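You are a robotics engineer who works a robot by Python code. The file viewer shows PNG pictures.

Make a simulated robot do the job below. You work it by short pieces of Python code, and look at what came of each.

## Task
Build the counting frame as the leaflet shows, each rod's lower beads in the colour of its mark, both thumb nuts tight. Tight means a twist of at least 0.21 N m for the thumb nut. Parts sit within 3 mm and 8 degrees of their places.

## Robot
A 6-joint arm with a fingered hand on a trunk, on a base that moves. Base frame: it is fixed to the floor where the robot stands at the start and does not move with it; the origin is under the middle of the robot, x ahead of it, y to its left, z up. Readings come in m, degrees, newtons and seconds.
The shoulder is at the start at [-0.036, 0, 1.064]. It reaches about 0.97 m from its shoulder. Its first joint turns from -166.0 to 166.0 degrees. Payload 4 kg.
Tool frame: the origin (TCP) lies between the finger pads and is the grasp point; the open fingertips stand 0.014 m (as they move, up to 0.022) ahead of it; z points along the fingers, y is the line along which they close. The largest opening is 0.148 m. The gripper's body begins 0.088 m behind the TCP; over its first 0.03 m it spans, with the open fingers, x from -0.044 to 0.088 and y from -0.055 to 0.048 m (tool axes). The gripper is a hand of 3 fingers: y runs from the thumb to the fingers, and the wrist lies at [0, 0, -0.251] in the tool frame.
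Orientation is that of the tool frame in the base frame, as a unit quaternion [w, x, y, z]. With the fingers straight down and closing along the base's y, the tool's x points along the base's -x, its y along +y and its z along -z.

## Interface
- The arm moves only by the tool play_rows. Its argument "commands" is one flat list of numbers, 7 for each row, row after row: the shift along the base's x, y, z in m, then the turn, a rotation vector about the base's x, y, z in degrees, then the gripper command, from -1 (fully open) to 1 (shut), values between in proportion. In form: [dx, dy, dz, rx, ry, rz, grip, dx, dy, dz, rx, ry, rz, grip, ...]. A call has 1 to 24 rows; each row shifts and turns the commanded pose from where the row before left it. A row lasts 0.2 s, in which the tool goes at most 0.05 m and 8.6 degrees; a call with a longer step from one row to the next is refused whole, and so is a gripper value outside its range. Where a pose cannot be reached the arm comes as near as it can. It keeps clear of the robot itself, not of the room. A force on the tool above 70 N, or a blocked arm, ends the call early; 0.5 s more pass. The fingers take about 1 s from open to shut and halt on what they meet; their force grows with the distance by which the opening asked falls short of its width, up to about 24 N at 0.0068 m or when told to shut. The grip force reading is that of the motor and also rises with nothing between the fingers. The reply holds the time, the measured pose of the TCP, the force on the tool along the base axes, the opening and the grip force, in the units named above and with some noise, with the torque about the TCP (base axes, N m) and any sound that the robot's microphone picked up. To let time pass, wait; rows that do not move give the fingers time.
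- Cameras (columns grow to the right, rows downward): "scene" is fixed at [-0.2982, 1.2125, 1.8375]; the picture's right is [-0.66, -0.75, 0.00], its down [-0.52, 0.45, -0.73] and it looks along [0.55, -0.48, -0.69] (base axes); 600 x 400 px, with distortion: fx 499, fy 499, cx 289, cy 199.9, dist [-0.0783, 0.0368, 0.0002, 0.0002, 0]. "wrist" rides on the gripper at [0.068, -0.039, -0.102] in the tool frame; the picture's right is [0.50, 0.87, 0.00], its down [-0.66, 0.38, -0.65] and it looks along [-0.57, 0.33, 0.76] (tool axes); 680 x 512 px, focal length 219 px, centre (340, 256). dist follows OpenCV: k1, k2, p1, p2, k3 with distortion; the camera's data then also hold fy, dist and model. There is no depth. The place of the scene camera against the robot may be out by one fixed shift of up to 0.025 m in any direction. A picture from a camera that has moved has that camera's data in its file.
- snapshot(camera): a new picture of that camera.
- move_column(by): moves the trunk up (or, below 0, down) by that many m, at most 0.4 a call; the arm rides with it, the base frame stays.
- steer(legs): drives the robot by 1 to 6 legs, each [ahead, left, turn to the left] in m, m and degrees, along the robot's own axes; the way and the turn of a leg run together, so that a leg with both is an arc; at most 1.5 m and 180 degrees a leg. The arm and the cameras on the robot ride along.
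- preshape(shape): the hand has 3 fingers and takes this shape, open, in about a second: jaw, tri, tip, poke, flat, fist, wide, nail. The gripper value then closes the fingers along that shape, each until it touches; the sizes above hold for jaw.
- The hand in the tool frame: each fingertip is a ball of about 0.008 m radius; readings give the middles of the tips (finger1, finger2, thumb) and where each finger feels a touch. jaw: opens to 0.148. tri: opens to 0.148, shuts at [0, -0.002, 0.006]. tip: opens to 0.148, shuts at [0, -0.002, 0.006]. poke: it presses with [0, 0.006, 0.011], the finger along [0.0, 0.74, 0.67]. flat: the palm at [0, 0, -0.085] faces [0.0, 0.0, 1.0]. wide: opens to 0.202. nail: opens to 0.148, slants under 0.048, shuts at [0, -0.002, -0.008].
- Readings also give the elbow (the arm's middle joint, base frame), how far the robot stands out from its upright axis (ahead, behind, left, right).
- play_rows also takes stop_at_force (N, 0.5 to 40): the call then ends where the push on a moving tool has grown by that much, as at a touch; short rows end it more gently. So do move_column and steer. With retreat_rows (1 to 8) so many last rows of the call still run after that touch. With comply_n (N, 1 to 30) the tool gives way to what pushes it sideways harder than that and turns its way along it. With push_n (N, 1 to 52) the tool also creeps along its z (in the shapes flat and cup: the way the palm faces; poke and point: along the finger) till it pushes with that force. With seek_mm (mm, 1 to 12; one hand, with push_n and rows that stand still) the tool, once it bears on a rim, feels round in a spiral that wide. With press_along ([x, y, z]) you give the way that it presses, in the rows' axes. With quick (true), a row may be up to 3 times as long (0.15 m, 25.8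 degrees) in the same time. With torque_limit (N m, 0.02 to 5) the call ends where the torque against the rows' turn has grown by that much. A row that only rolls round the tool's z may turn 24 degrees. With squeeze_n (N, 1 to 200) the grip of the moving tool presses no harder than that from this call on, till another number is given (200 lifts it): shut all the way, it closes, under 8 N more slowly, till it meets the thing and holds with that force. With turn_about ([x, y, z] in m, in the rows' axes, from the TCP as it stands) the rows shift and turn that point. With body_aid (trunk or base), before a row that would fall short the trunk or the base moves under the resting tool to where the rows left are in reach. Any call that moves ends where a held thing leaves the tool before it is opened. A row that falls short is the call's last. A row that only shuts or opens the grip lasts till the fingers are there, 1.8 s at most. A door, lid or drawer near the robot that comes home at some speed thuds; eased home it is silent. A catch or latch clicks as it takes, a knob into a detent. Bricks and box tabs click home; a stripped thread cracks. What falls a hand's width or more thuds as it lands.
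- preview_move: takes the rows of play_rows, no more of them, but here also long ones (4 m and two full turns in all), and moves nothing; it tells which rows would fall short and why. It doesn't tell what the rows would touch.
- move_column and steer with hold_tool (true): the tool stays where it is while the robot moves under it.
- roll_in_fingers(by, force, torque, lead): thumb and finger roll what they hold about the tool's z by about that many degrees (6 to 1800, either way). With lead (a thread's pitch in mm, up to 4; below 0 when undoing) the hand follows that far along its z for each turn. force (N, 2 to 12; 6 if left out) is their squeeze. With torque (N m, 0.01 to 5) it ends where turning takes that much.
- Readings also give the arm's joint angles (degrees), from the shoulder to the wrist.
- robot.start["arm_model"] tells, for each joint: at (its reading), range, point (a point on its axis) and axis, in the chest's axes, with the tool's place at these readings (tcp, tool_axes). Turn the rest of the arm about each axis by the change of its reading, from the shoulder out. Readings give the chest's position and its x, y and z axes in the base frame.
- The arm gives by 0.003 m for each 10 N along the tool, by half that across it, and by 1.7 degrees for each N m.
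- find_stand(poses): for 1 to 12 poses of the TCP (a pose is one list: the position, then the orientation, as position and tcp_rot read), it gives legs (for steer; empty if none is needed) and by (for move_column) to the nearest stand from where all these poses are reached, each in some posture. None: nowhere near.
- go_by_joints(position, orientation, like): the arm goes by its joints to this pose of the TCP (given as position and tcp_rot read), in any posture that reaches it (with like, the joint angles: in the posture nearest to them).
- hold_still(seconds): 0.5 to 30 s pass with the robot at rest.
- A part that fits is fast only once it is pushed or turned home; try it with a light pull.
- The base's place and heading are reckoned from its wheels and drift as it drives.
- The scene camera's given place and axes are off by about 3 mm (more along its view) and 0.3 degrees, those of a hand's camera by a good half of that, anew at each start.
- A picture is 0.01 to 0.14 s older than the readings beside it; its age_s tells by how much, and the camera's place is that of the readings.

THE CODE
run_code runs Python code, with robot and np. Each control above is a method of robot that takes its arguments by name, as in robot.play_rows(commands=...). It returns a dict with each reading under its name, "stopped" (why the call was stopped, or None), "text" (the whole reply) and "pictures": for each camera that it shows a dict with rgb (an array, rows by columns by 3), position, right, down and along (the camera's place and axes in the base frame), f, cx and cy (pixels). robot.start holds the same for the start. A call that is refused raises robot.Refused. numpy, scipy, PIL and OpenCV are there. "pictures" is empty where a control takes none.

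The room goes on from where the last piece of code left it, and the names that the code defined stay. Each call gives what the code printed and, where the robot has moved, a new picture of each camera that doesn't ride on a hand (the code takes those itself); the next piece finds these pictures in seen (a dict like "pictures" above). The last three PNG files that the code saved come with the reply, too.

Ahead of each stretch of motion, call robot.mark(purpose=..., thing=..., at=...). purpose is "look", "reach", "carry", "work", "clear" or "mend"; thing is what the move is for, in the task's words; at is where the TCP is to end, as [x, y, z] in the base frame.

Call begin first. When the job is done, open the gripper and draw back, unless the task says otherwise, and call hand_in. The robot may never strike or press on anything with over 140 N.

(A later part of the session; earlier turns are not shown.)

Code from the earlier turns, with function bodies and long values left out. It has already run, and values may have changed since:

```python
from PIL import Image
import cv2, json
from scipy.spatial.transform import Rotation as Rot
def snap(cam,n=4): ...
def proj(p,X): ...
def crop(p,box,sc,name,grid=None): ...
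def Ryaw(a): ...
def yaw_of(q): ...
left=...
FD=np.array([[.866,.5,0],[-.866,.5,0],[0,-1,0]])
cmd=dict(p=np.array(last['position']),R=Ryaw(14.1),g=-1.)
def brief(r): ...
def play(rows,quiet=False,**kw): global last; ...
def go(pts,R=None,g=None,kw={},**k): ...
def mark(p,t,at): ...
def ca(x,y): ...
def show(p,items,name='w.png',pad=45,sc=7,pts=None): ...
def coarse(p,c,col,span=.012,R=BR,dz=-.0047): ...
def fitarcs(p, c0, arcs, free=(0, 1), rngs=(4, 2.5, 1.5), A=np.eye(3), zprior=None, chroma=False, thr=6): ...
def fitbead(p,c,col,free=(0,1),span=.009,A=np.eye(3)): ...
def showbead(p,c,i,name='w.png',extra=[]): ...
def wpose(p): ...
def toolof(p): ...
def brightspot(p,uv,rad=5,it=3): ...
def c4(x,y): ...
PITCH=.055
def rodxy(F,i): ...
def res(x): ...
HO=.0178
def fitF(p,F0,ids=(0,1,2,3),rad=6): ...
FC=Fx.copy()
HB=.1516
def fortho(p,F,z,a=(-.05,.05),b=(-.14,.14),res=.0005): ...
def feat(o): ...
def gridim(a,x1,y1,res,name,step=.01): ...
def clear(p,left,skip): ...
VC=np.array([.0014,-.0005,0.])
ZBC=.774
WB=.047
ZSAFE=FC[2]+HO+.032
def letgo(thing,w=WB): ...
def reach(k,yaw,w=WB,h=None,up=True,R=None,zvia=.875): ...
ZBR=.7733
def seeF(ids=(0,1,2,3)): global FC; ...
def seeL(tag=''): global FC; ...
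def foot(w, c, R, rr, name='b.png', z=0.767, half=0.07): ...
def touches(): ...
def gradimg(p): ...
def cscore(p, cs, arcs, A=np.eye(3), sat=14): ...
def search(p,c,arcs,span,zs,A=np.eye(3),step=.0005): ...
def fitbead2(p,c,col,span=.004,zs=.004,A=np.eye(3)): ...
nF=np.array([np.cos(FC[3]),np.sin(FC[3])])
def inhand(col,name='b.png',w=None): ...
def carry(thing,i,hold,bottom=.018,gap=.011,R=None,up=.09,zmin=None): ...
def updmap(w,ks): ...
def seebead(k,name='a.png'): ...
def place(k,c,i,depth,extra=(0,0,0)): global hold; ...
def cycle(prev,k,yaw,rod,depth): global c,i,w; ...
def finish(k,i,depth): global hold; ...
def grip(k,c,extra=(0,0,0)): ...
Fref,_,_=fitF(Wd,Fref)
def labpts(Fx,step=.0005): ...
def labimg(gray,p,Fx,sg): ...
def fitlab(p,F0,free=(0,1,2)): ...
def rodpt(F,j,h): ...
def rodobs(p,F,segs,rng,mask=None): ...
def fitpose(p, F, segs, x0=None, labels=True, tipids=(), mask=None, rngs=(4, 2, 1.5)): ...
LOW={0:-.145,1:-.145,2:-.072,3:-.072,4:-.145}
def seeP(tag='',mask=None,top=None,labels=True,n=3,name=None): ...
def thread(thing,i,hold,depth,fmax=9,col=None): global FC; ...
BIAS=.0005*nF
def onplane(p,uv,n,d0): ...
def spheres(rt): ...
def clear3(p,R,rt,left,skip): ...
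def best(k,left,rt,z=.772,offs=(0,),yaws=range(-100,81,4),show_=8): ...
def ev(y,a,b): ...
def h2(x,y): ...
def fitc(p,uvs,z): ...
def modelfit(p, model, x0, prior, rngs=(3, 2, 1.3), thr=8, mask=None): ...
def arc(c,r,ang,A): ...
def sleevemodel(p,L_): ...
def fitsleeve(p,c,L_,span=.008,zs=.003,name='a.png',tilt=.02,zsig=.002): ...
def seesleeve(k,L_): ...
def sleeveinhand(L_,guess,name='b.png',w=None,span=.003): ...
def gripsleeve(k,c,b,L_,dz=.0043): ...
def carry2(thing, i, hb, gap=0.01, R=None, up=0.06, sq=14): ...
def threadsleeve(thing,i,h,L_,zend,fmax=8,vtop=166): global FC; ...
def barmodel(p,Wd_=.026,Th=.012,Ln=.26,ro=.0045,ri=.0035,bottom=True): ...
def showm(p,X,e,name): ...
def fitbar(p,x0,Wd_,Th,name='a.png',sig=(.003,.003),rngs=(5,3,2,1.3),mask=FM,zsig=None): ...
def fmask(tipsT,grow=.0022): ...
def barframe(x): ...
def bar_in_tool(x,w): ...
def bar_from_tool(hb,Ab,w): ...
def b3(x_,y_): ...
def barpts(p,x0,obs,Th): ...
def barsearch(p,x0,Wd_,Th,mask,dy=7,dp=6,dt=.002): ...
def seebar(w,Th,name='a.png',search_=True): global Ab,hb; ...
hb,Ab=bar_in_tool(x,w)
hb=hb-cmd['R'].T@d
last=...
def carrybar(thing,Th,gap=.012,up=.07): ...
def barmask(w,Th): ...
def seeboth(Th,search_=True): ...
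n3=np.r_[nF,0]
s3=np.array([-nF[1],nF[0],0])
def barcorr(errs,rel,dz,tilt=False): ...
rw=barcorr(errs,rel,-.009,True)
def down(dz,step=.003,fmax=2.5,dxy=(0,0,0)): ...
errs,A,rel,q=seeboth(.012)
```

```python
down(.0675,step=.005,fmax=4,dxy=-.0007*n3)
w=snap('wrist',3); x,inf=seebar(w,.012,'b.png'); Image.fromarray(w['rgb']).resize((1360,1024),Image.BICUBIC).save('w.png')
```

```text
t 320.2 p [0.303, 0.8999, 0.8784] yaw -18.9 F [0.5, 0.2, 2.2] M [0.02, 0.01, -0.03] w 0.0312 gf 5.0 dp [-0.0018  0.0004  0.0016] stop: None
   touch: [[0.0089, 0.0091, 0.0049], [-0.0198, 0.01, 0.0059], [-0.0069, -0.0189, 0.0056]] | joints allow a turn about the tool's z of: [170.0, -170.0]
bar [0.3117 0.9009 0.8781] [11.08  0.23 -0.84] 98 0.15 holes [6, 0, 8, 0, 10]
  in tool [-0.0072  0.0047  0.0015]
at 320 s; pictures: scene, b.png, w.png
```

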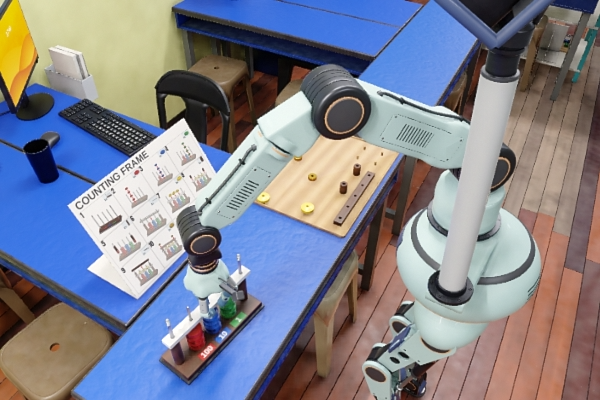

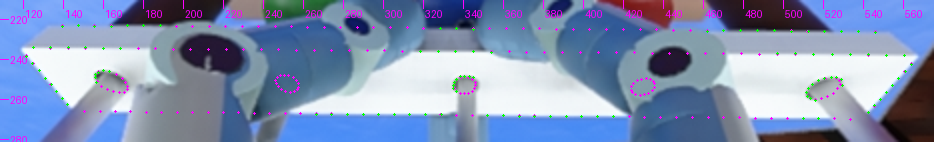

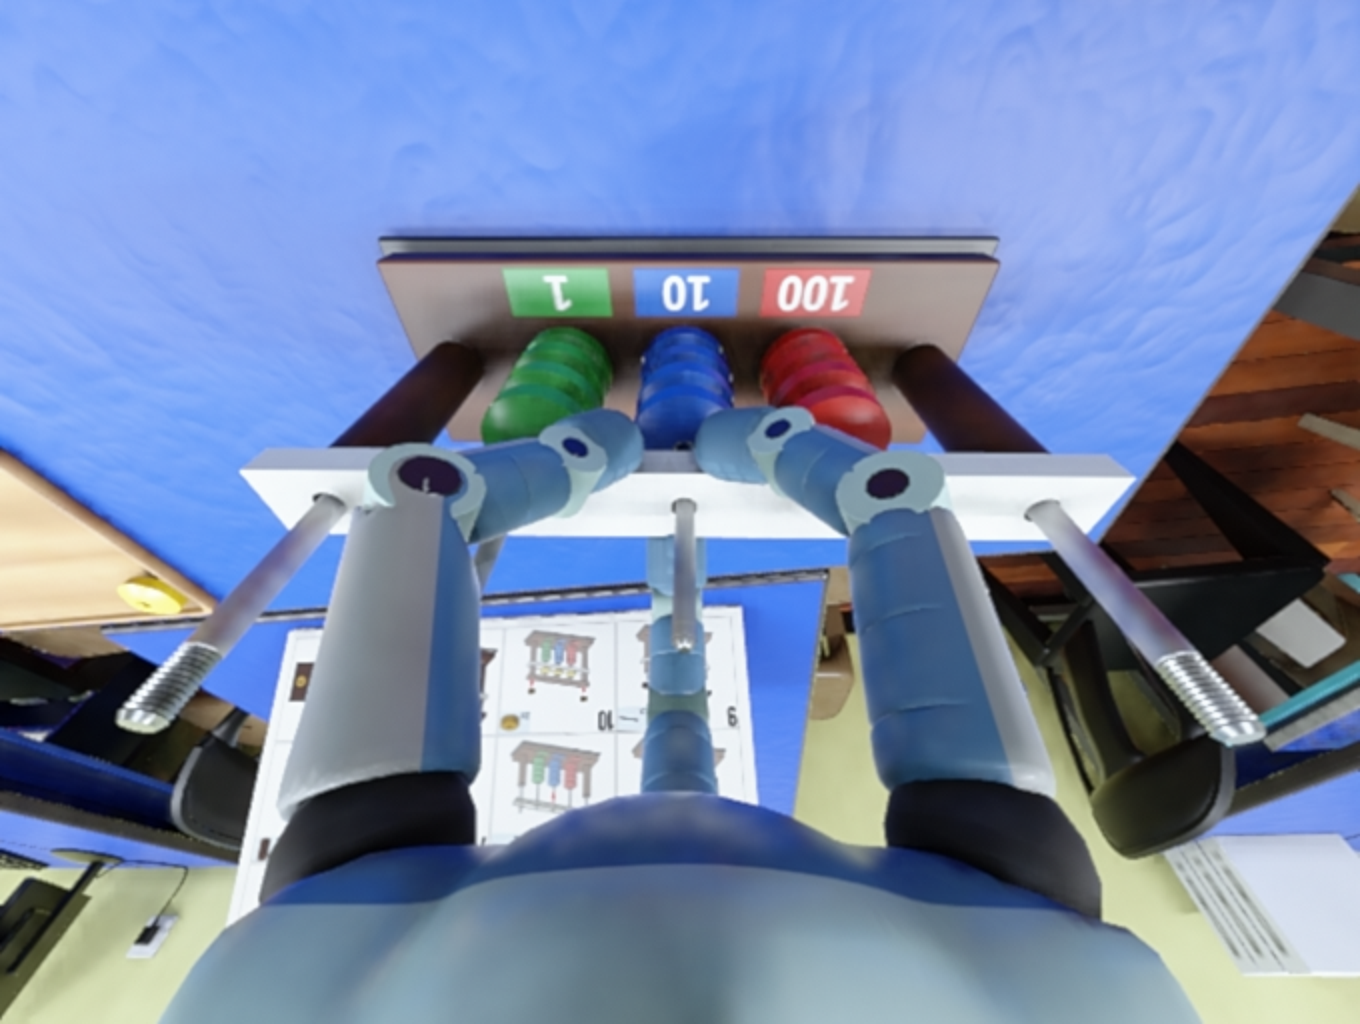

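```python
for j in range(5): LOW[j]=-.044
_seeP=seeP
def thread(thing,i,hold,depth,fmax=9,col=None):
    global FC
    mk=fmask(last['fingertips'],0); mk[199:270,300:380]=True
    Fn,inf,w=seeP('entry',name='a.png',mask=mk)
    if not(inf['mad']<.3 and np.linalg.norm(Fn[:3]-FC[:3])<.007 and len(inf['e'])>20): print('doubt'); return False
    if col:
        h,_=inhand(col,w=w); d=h-hold; lat=np.array([.5,.866,0])
        if np.linalg.norm(d)<.0035: hold=hold+.5*d+.5*lat*(d@lat)
    FC=Fn
    T=np.r_[rodxy(FC,i)+BIAS-(cmd['R']@hold)[:2],cmd['p'][2]-.004]; End=np.r_[T[:2],FC[2]-depth]
    print('correction',T[:2]-cmd['p'][:2]); mark('work',thing,End)
    rows=np.vstack([np.r_[T-cmd['p'],0,0,0,cmd['g']]]+[np.r_[(End-T)/6,0,0,0,cmd['g']]]*6)
    play(rows,stop_at_force=fmax,quiet=True)
    if last['stopped']: cmd['p']=np.r_[T[:2],last['position'][2]+.0005]
    brief(last); w=snap('wrist',2); crop(w,(140,90,540,400),3,'c.png',10); return not last['stopped']
ok=cycle('white beam','Y3',-18.45,3,.031); print(ok)
```

```text
t 325.0 p [0.4689, 0.4444, 0.7982] yaw -18.2 F [0.4, -0.4, 0.6] M [0.02, 0.0, -0.03] w 0.0489 gf 0.1 dp [-0.0017  0.0011  0.0002] stop: None
   joints allow a turn about the tool's z of: [230.0, -110.0]
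Y3 seen [0.4733 0.444  0.7732] map [0.4706 0.4433] n 100 0.13 1.32 dz 0.0008 tips r [0.0325, 0.0316, 0.0313]
before closing [ 0.0007  0.0004 -0.0017] 94
gripped True 0.0366 [array([0.0187, 0.0091, 0.0049]), array([-0.0159,  0.0091,  0.0052]), array([ 0.0008, -0.0209,  0.0051])]
in hand [ 0.0009 -0.0007 -0.0028] 75 0.16 1.28
t 331.7 p [0.3016, 0.9552, 0.9503] yaw -18.2 F [0.4, 1.0, -0.2] M [0.01, 0.03, 0.0] w 0.0362 gf 12.2 dp [-0.003  -0.0007 -0.0014] stop: None
   touch: [[0.0174, 0.0108, 0.0051], [-0.0162, 0.0097, 0.0051], [0.0011, -0.0188, 0.005]] | joints allow a turn about the tool's z of: [170.0, -170.0]
entry FC change [-0.0004  0.0016 -0.0009] rot [ 0.   -0.11  0.04] zaxis [ 0.0034  0.0035 -1.    ] {'rods': {0: (14, -0.05), 1: (14, -0.05), 2: (13, 0.2), 3: (6, -0.1), 4: (6, 0.15)}, 'mad': 0.1, 'tips': {0: array([2. , 0.7]), 1: array([-0.4,  0.1])}}
in hand [ 0.0009 -0.0004 -0.0035] 78 0.14 1.31
correction [-0.0004  0.0014]
t 334.4 p [0.3014, 0.9577, 0.8934] yaw -18.2 F [-2.5, -2.4, 0.5] M [-0.02, -0.01, 0.0] w 0.0359 gf 11.9 dp [-0.0028  0.0005 -0.0002] stop: None
   touch: [[0.018, 0.0099, 0.0049], [-0.0159, 0.0097, 0.0065], [0.0012, -0.02, 0.0049]] | joints allow a turn about the tool's z of: [170.0, -170.0]
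True
at 334 s; pictures: scene, a.png, b.png, c.png
```

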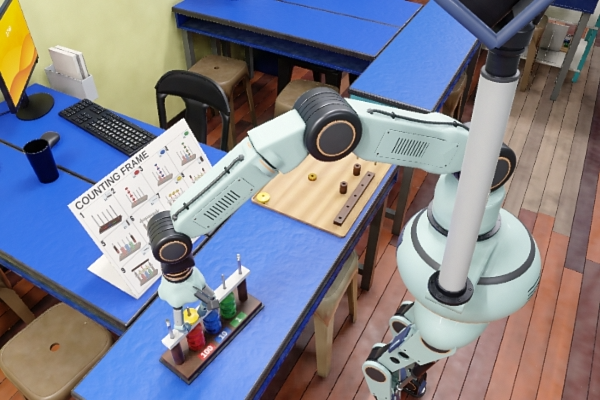

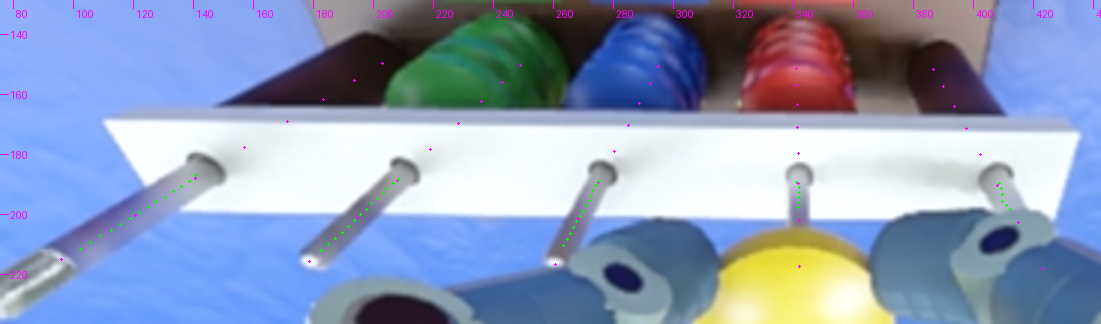

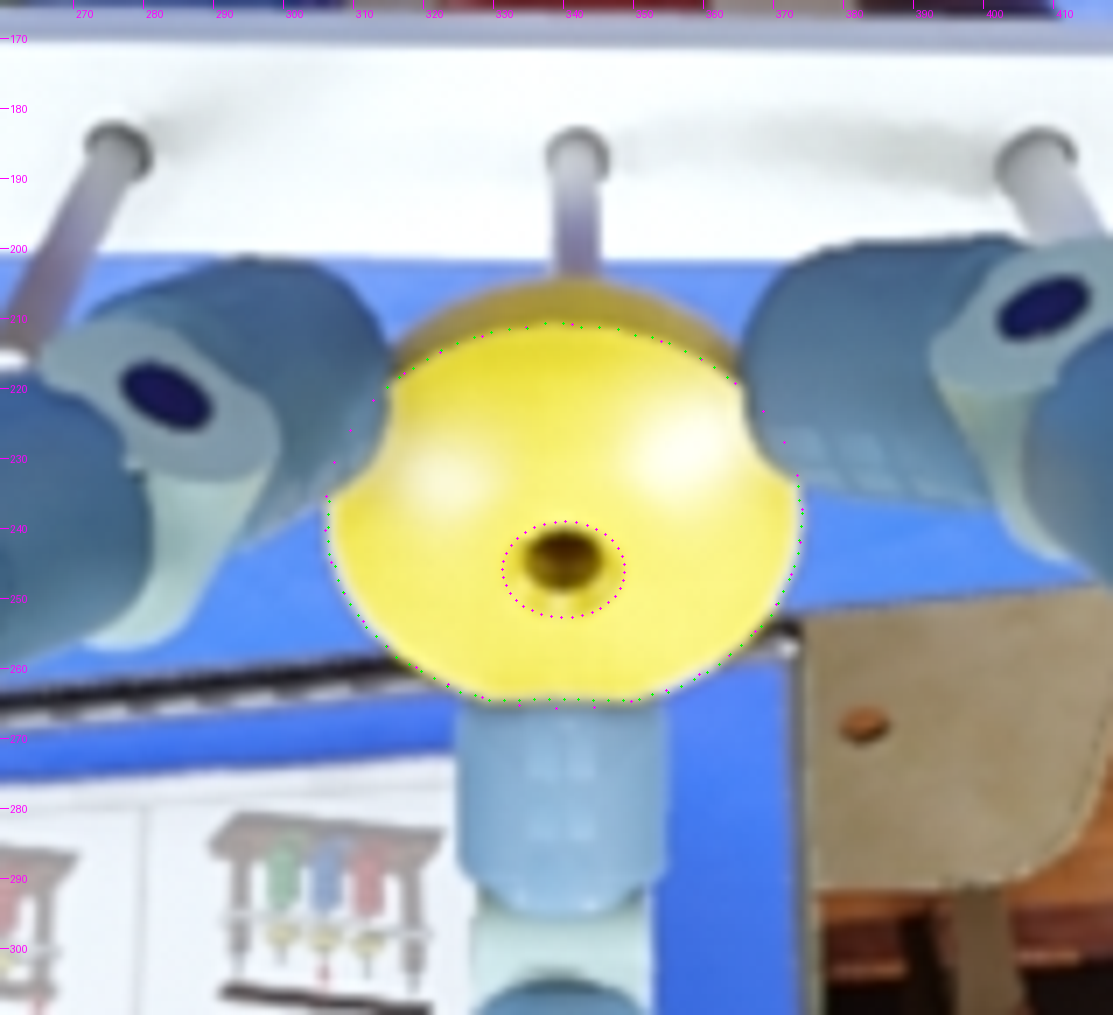

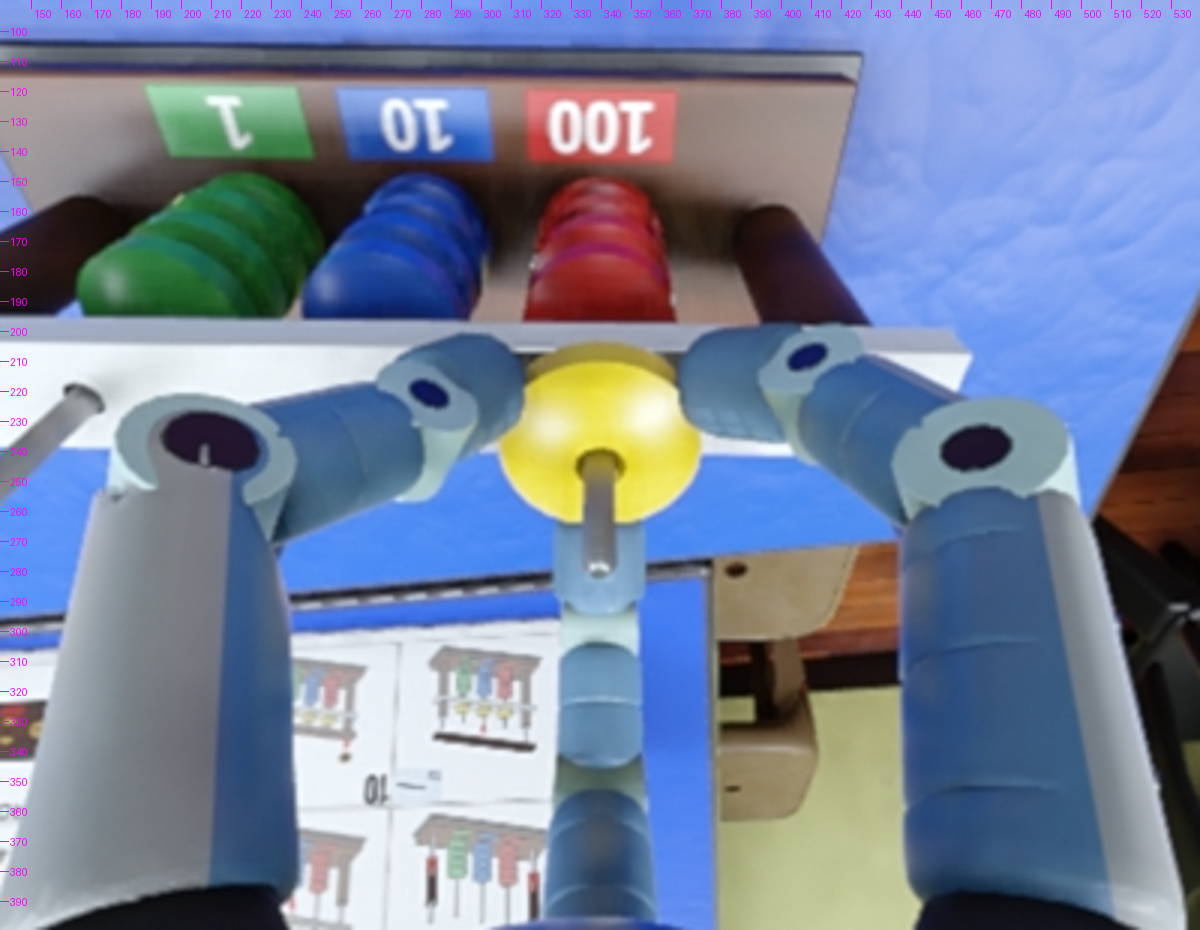

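```python
letgo('yellow bead',.045)
reach('Y2',18,w=.045); c,i,w=seebead('Y2'); foot(w,c,cmd['R'],.0305,z=.762,half=.06); WY2=w
Image.fromarray(w['rgb']).resize((1360,1024),Image.BICUBIC).save('w.png')
```

```text
t 339.6 p [0.5925, 0.5173, 0.7975] yaw 17.9 F [1.1, 0.0, -0.7] M [0.0, 0.02, -0.01] w 0.0463 gf 0.0 dp [-0.0038  0.0005 -0.0005] stop: None
   joints allow a turn about the tool's z of: [260.0, -80.0]
Y2 seen [0.5986 0.5145 0.7751] map [0.5963 0.5168] n 95 0.15 1.36 dz 0.002 tips r [0.0304, 0.0303, 0.0296]
at 340 s; pictures: scene, a.png, b.png, w.png
```

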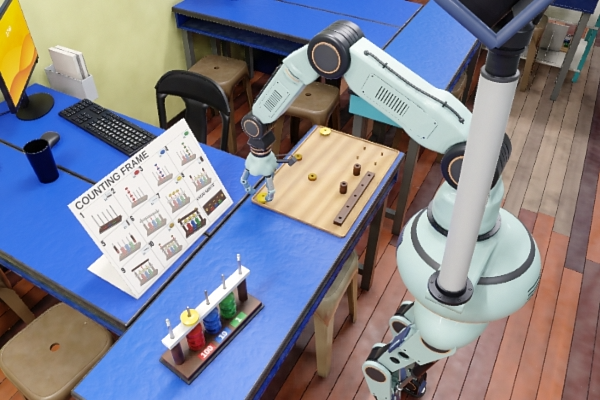

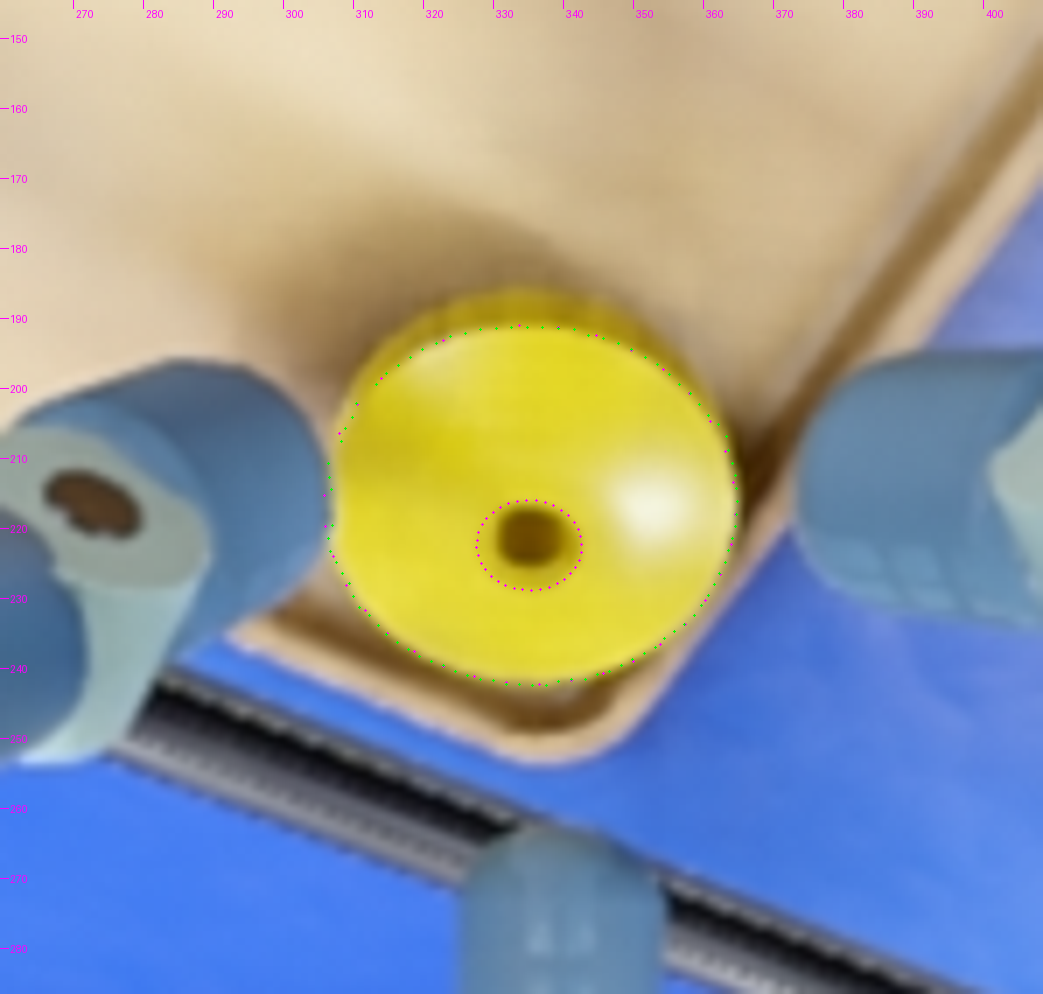

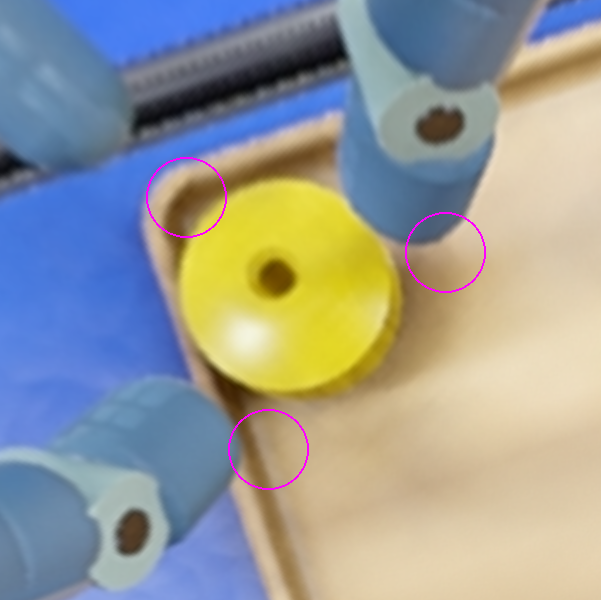

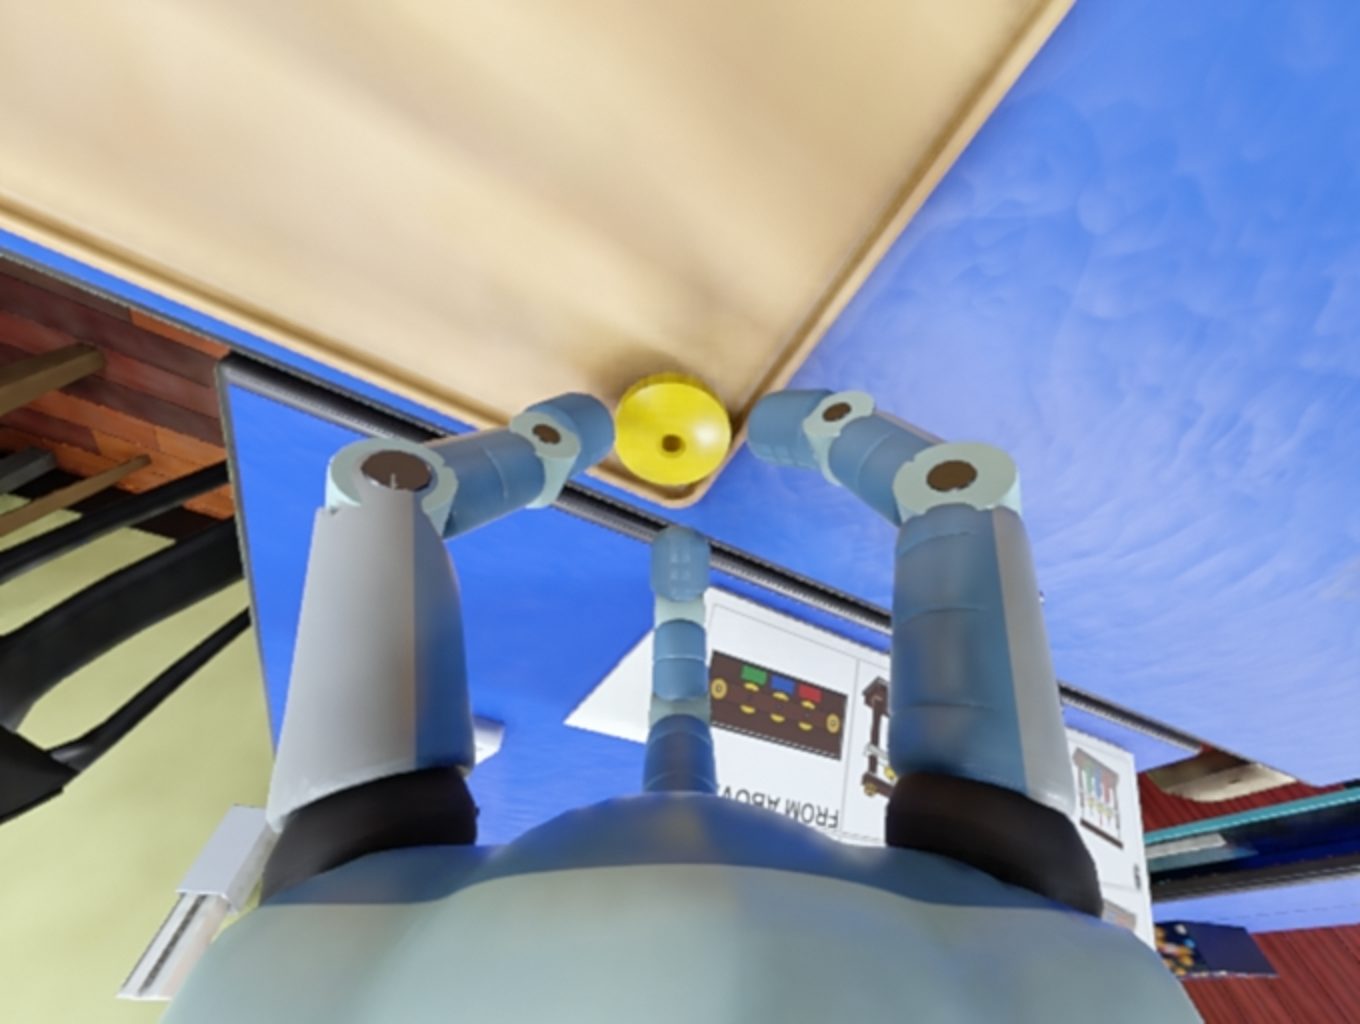

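```python
T=c-cmd['R']@VC*.7; T[2]=c[2]+.0035; p_=cmd['p']; mark('reach','yellow bead',T)
go([np.r_[T[:2],p_[2]-.007],T],v=.008,rad=.005,ramp=1.5,kw=dict(stop_at_force=2.5))
if last['stopped']: cmd['p']=np.r_[T[:2],last['position'][2]+.0008]
w=snap('wrist',3); tp,tR=toolof(w); c3,i3=fitbead2(w,tp+tR@(VC*.7+[0,0,.004]),'Y',.004,.004); h=tR.T@(c3-tp); print(h,i3['n']); showbead(w,c3,i3,'b.png')
if h[2]<.0068:
    dv=-(cmd['R']@FD[1]); dv[2]=0; mark('work','yellow bead',cmd['p']+dv*.014)
    up=.0006 if last['stopped'] or touches() else 0
    play([np.r_[dv*k+[0,0,z],0,0,0,cmd['g']] for k,z in((.002,up),(.004,0),(.004,0),(.003,0),(.002,0))],stop_at_force=6)
    w=snap('wrist',3); tp,tR=toolof(w); c3,i3=fitbead2(w,tp+tR@(VC*.7+[0,0,.004]+FD[1]*.003),'Y',.004,.004); h=tR.T@(c3-tp); print(h,i3['n']); showbead(w,c3,i3,'a.png')
    c=c3+cmd['p']-tp; foot(w,c,cmd['R'],.0305,z=.762,half=.06)
```

```text
t 340.9 p [0.5963, 0.5136, 0.7791] yaw 17.9 F [-0.4, 0.5, 0.1] M [-0.01, 0.0, 0.0] w 0.0463 gf 0.0 dp [-0.0031 -0.0016  0.0005] stop: None
   joints allow a turn about the tool's z of: [260.0, -80.0]
[0.0015 0.0002 0.005 ] 92
t 342.2 p [0.5862, 0.5056, 0.7791] yaw 17.9 F [-0.4, 0.2, 0.2] M [-0.04, -0.03, -0.01] w 0.0463 gf 0.0 dp [-0.0032  0.0016  0.0005] stop: None
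   joints allow a turn about the tool's z of: [260.0, -80.0]
[-0.0047  0.0028  0.0055] 95
at 342 s; pictures: scene, a.png, b.png
```

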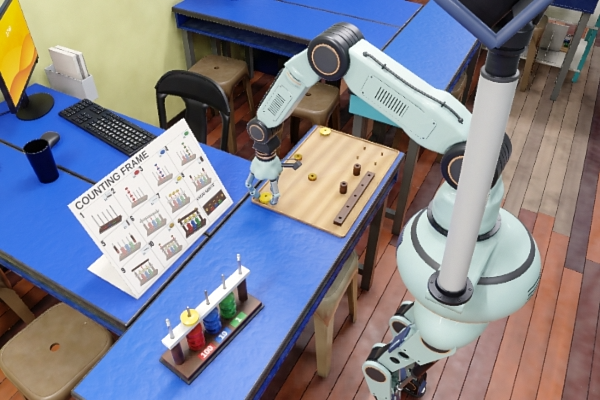

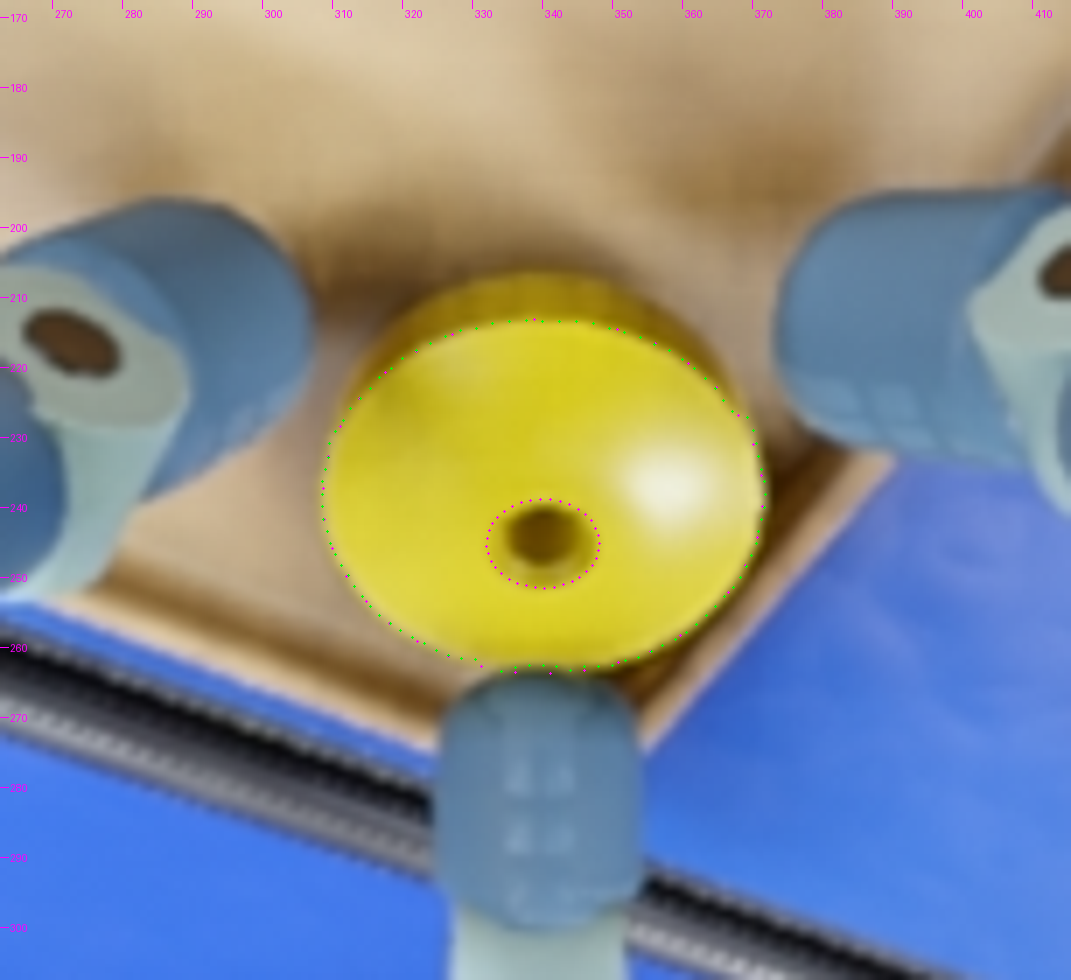

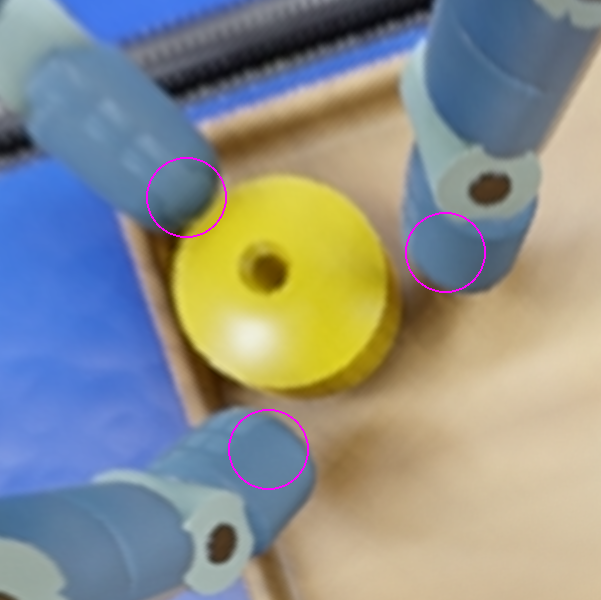

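```python
mark('reach','yellow bead',cmd['p']-[0,0,.007]); xy=(cmd['p']-dv*.0025)[:2]
play([np.r_[-dv*.0025+[0,0,-.001],0,0,0,cmd['g']],[0,0,-.003,0,0,0,cmd['g']],[0,0,-.0035,0,0,0,cmd['g']]],stop_at_force=3)
if last['stopped']: cmd['p']=np.r_[xy,last['position'][2]]
w=snap('wrist',3); tp,tR=toolof(w); c3,i3=fitbead2(w,tp+tR@(VC*.7+[0,0,-.001]+FD[1]*.003),'Y',.004,.004); h=tR.T@(c3-tp); print(h,i3['n']); showbead(w,c3,i3,'a.png')
if h[2]<-.0003:
    play([0,0,0,0,0,0,1],squeeze_n=12); t=touches()
    if .032<last['width']<.040 and len(t)==3:
        left.discard('Y2'); ok=finish('Y2',2,.029); print(ok)
```

```text
t 343.2 p [0.5888, 0.5065, 0.772] yaw 17.9 F [-0.2, 0.1, 0.8] M [0.0, -0.03, 0.02] w 0.0463 gf 0.0 dp [-0.0022  0.0006  0.0009] stop: None
   joints allow a turn about the tool's z of: [260.0, -80.0]
[-0.0019  0.0014 -0.0026] 103
t 344.4 p [0.5887, 0.5065, 0.7721] yaw 17.9 F [0.8, 0.5, -0.6] M [0.0, 0.01, 0.01] w 0.0383 gf 11.8 dp [-0.0023  0.0006  0.001 ] stop: None
   mean force: [0.01, 0.16, 0.19] | touch: [[0.0183, 0.0086, 0.0039], [-0.0163, 0.0091, 0.0041], [0.0018, -0.0198, 0.0046]] | joints allow a turn about the tool's z of: [260.0, -80.0]
in hand [ 0.0008 -0.0002 -0.0036] 73 0.23 1.3
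t 348.0 p [0.3118, 0.9032, 0.9524] yaw -18.2 F [-0.4, 0.3, -0.5] M [0.0, -0.02, 0.04] w 0.0377 gf 12.2 dp [-0.0031  0.0001  0.0024] stop: None
   touch: [[0.0189, 0.0088, 0.0054], [-0.0156, 0.0091, 0.0052], [0.0009, -0.0205, 0.0051]] | joints allow a turn about the tool's z of: [170.0, -160.0]
entry FC change [ 0.0009 -0.0007 -0.0007] rot [-0.06 -0.28  0.32] zaxis [ 0.0041  0.003  -0.9999] {'rods': {0: (12, -0.26), 1: (11, 0.2), 2: (5, 0.1), 3: (1, 1.3), 4: (12, -0.09)}, 'mad': 0.21, 'tips': {4: array([-1.9,  0.5])}}
in hand [ 0.0011 -0.0005 -0.0037] 77 0.15 1.31
correction [ 0.0011 -0.0006]
t 350.8 p [0.3124, 0.903, 0.8958] yaw -18.2 F [-1.6, 0.2, -1.0] M [-0.02, -0.03, -0.01] w 0.0381 gf 12.0 dp [-0.0035  0.0005  0.0009] stop: None
   touch: [[0.0178, 0.0076, 0.004], [-0.0163, 0.0088, 0.0051], [0.0008, -0.0197, 0.0054]] | joints allow a turn about the tool's z of: [170.0, -160.0]
True
at 351 s; pictures: scene, a.png, b.png, c.png
```

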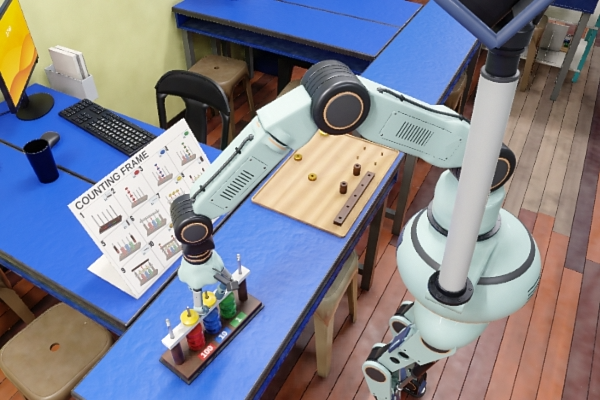

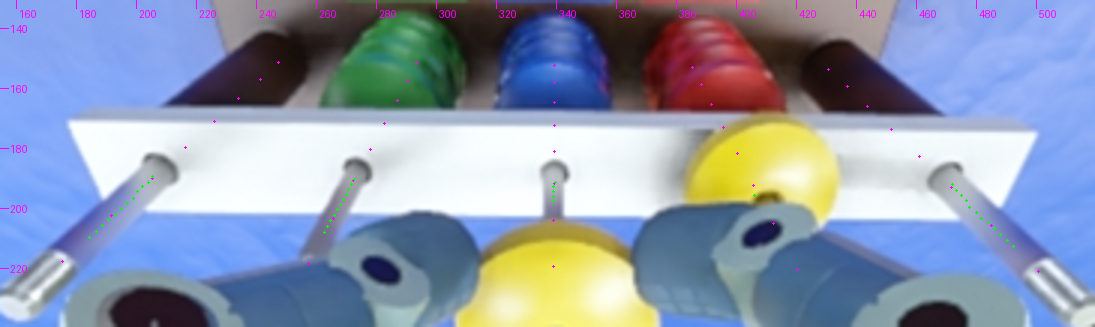

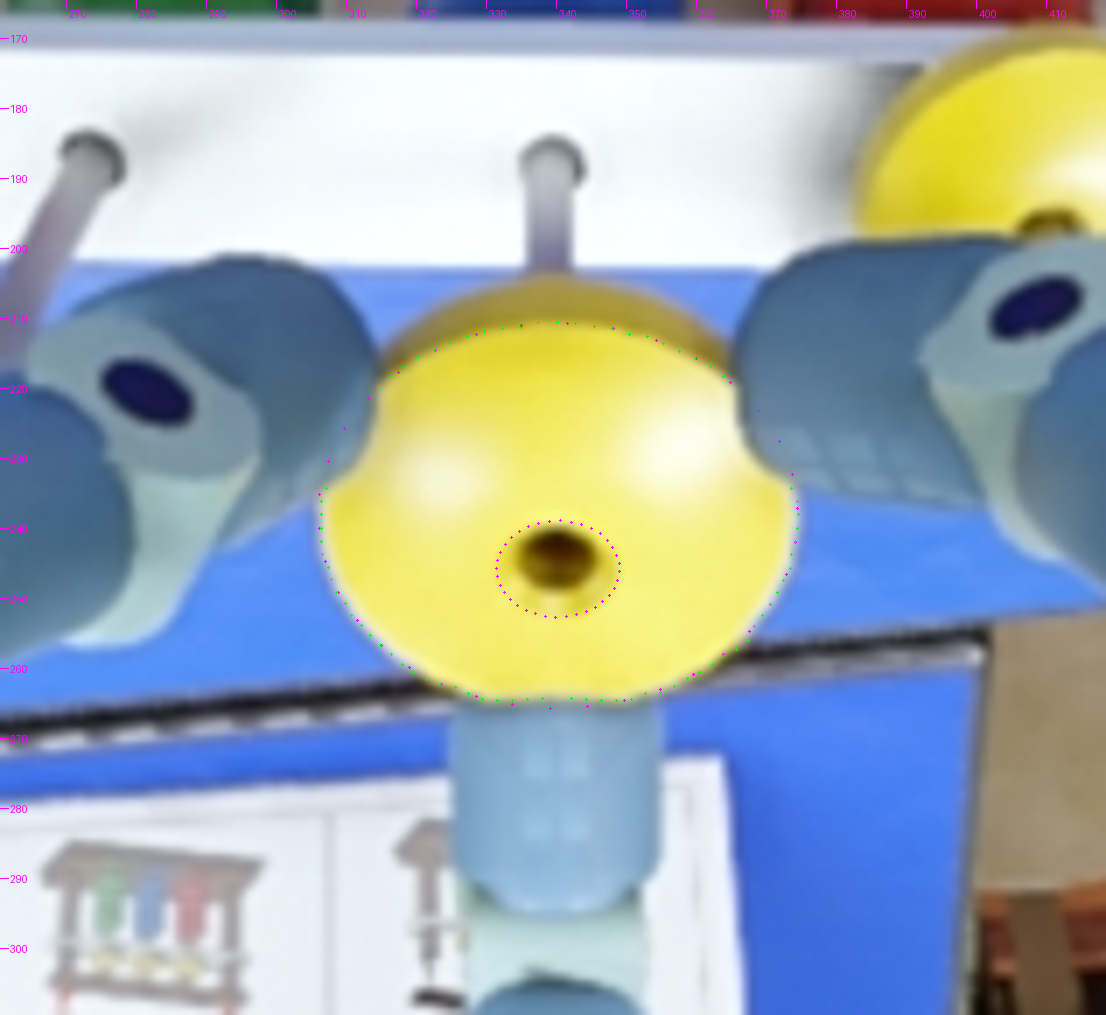

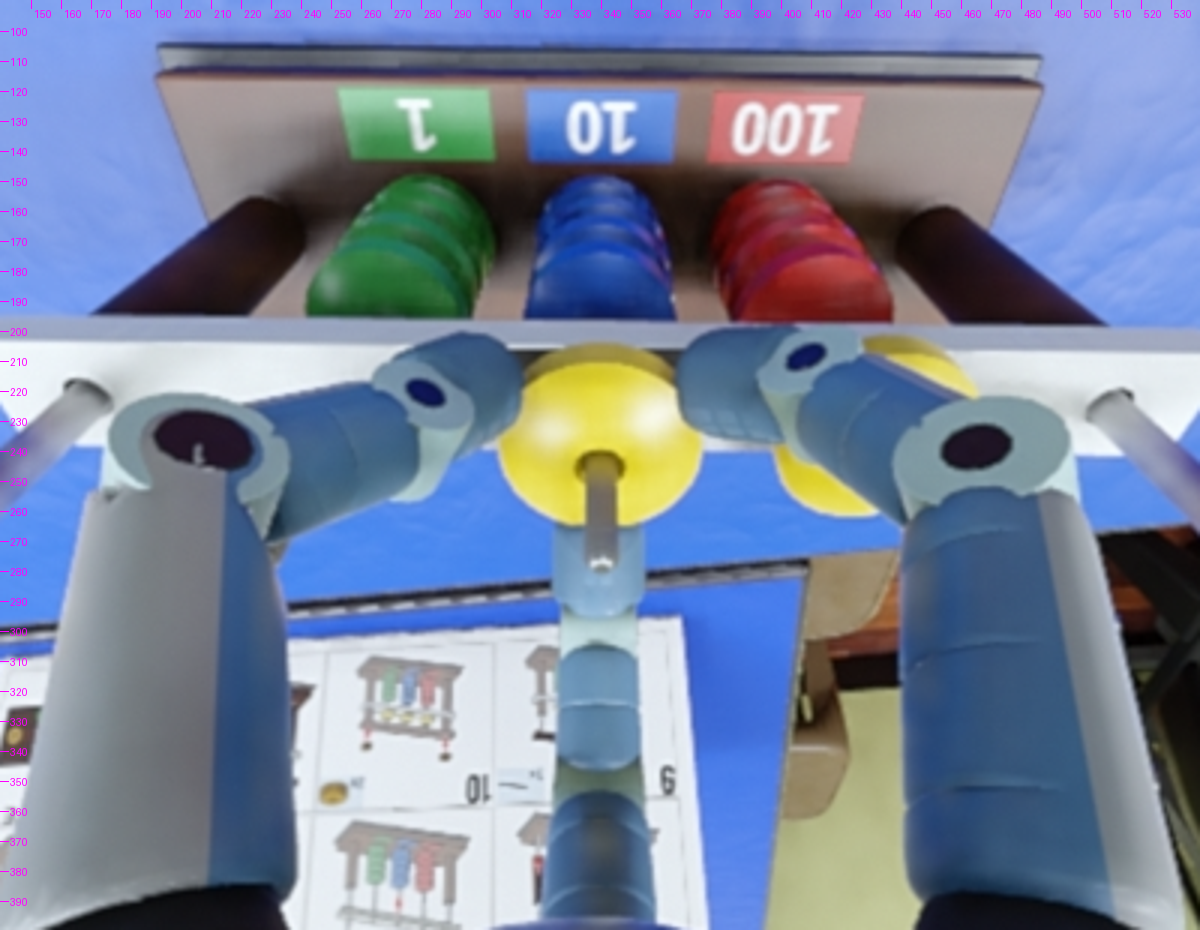

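```python
import inspect
print(ZBC,ZBR,ZSAFE,VC,WB)
for z in (.792,.772):
    for yw in (-42,-30,-55):
        print(z,yw,robot.preview_move(commands=[float(v) for v in np.array([.718,.128,z])-last['position']]+[0,0,float(yw-yaw_of(last['tcp_rot'])),0])['text'])
```

```text
0.774 0.7733 0.9754028246796642 [ 0.0014 -0.0005  0.    ] 0.047
0.792 -42 every row is in reach
fingertips at the last pose, as now bent (base frame): [[0.711, 0.152, 0.787], [0.742, 0.122, 0.787], [0.702, 0.109, 0.787]]
0.792 -30 every row is in reach
fingertips at the last pose, as now bent (base frame): [[0.706, 0.149, 0.787], [0.743, 0.127, 0.787], [0.706, 0.106, 0.787]]
0.792 -55 every row is in reach
fingertips at the last pose, as now bent (base frame): [[0.716, 0.153, 0.787], [0.74, 0.117, 0.787], [0.698, 0.114, 0.787]]
0.772 -42 every row is in reach
fingertips at the last pose, as now bent (base frame): [[0.711, 0.152, 0.767], [0.742, 0.122, 0.767], [0.702, 0.109, 0.767]]
0.772 -30 every row is in reach
fingertips at the last pose, as now bent (base frame): [[0.706, 0.149, 0.767], [0.743, 0.127, 0.767], [0.706, 0.106, 0.767]]
0.772 -55 every row is in reach
fingertips at the last pose, as now bent (base frame): [[0.716, 0.153, 0.767], [0.74, 0.117, 0.767], [0.698, 0.114, 0.767]]
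at 351 s; pictures: scene
```

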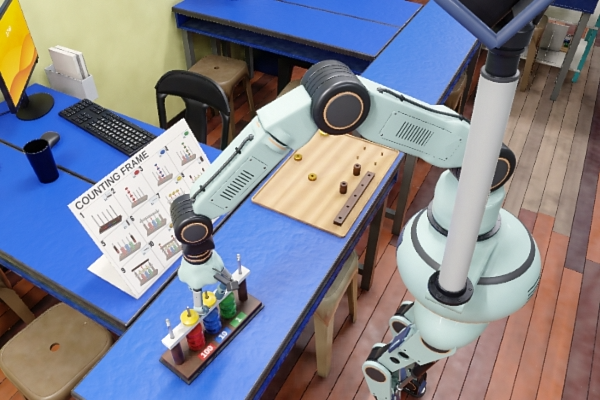

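```python
u=np.array([.669,-.236,0]);u/=np.linalg.norm(u)
for d in (.003,.006,.01,.02):
    print(d,robot.preview_move(commands=[float(v) for v in np.array([.718,.128,.771])+u*d-last['position']]+[0,0,float(-42-yaw_of(last['tcp_rot'])),0])['text'].split('\n')[0])
print(last['text'])
print(best('Y1',left,.0315))
```

```text
0.003 would fall short: row 1 (row 1: the arm is stretched; short by 0.005 m and 0.0 degrees; no clear posture reaches the last pose from here; it does with the base 0.1 m ahead and 0.0 to the left; it does with the tool turned by [1.0, -15.0, 0.0] degrees about the base axes; with body_aid the robot looks for a place from which the rows are in reach)
0.006 would fall short: row 1 (row 1: the arm is stretched; short by 0.008 m and 0.0 degrees; no clear posture reaches the last pose from here; it does with the base 0.1 m ahead and 0.0 to the left; it does with the tool turned by [2.0, -30.0, 0.0] degrees about the base axes; with body_aid the robot looks for a place from which the rows are in reach)
0.01 would fall short: row 1 (row 1: the arm is stretched; short by 0.014 m and 0.0 degrees; no clear posture reaches the last pose from here; it does with the base 0.1 m ahead and 0.0 to the left; it does with the tool turned by [2.0, -30.0, 0.0] degrees about the base axes; with body_aid the robot looks for a place from which the rows are in reach)
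0.02 would fall short: row 1 (row 1: the arm is stretched; short by 0.027 m and 1.0 degrees; no clear posture reaches the last pose from here; it does with the base 0.1 m ahead and 0.0 to the left; it does with the tool turned by [2.0, -30.0, 0.0] degrees about the base axes; with body_aid the robot looks for a place from which the rows are in reach)
time_s: 350.8
position: [0.3124, 0.903, 0.8958]
tcp_rot: [0.0, 0.158, 0.987, 0.002]
force: [-1.6, 0.2, -1.0]
moment: [-0.02, -0.03, -0.01]
width: 0.0381
gripper_force: 12.0
shape: tri
fingertips: [[0.0224, 0.0113, 0.0053], [-0.0205, 0.0116, 0.0052], [-0.0005, -0.0251, 0.0046]]
touch: [[0.0178, 0.0076, 0.004], [-0.0163, 0.0088, 0.0051], [0.0008, -0.0197, 0.0054]]
joint angles: [-49.7, 50.9, 0.0, 80.5, -4.2, 45.9, -5.2]
elbow: [0.2028, 0.652, 1.3596]
joints allow a turn about the tool's z of: [170.0, -160.0]
trunk travel left (down, up): [-0.315, 0.002]
robot x, y, heading: [0.0539, 0.3644, 14.1]
stands out: [0.446, 0.26, 0.52, 0.26]
chest position: [0.0201, 0.359, 1.1699]
chest axes: [[0.9673, 0.2437, -0.071], [-0.2443, 0.9697, 0.0], [0.0688, 0.0173, 0.9975]]
stops so far: 1
[((np.float64(7.4), 'rim'), 80, 0, 0), ((np.float64(7.4), 'rim'), 76, 0, 0), ((np.float64(7.1), 'rim'), -44, 0, 0), ((np.float64(6.2), 'rim'), -40, 0, 0), ((np.float64(5.7), 'rim'), 72, 0, 0), ((np.float64(5.4), 'rim'), -36, 0, 0), ((np.float64(5.4), 'rim'), -48, 0, 0), ((np.float64(4.6), 'rim'), -32, 0, 0)]
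at 351 s; pictures: scene
```

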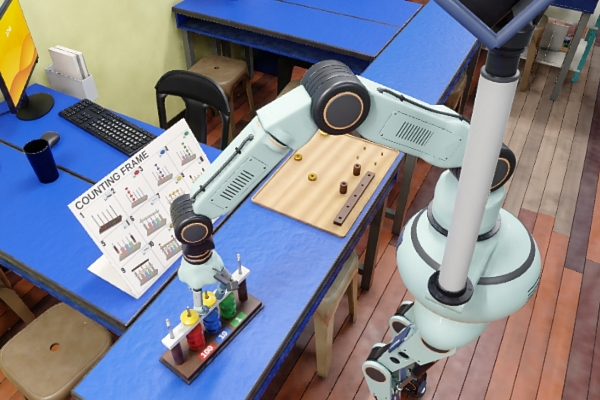

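```python
Rt=Rot.from_rotvec(np.cross(u,[0,0,1])*2.2,degrees=True).as_matrix()@Ryaw(-43)
print(Rt[:,2])
letgo('yellow bead',.045); reach('Y1',-43,R=Rt); c,i,w=seebead('Y1'); foot(w,c,cmd['R'],.0315); print(last['text'].split('joint angles')[1][:60])
```

```text
[ 0.0362 -0.0128 -0.9993]
t 357.1 p [0.7169, 0.1289, 0.7982] yaw -42.5 F [-0.3, 0.1, 0.3] M [-0.01, -0.05, 0.03] w 0.0449 gf 0.0 dp [-0.0011  0.0011  0.0002] stop: None
   joints allow a turn about the tool's z of: [240.0, -100.0]
Y1 seen [0.7186 0.1296 0.7737] map [0.718  0.1278] n 99 0.18 1.33 dz 0.0013 tips r [0.0315, 0.0316, 0.0307]
: [33.3, 79.2, 0.0, 35.6, 2.4, 59.8, -67.7]
elbow: [0.4041,
at 357 s; pictures: scene, a.png, b.png
```

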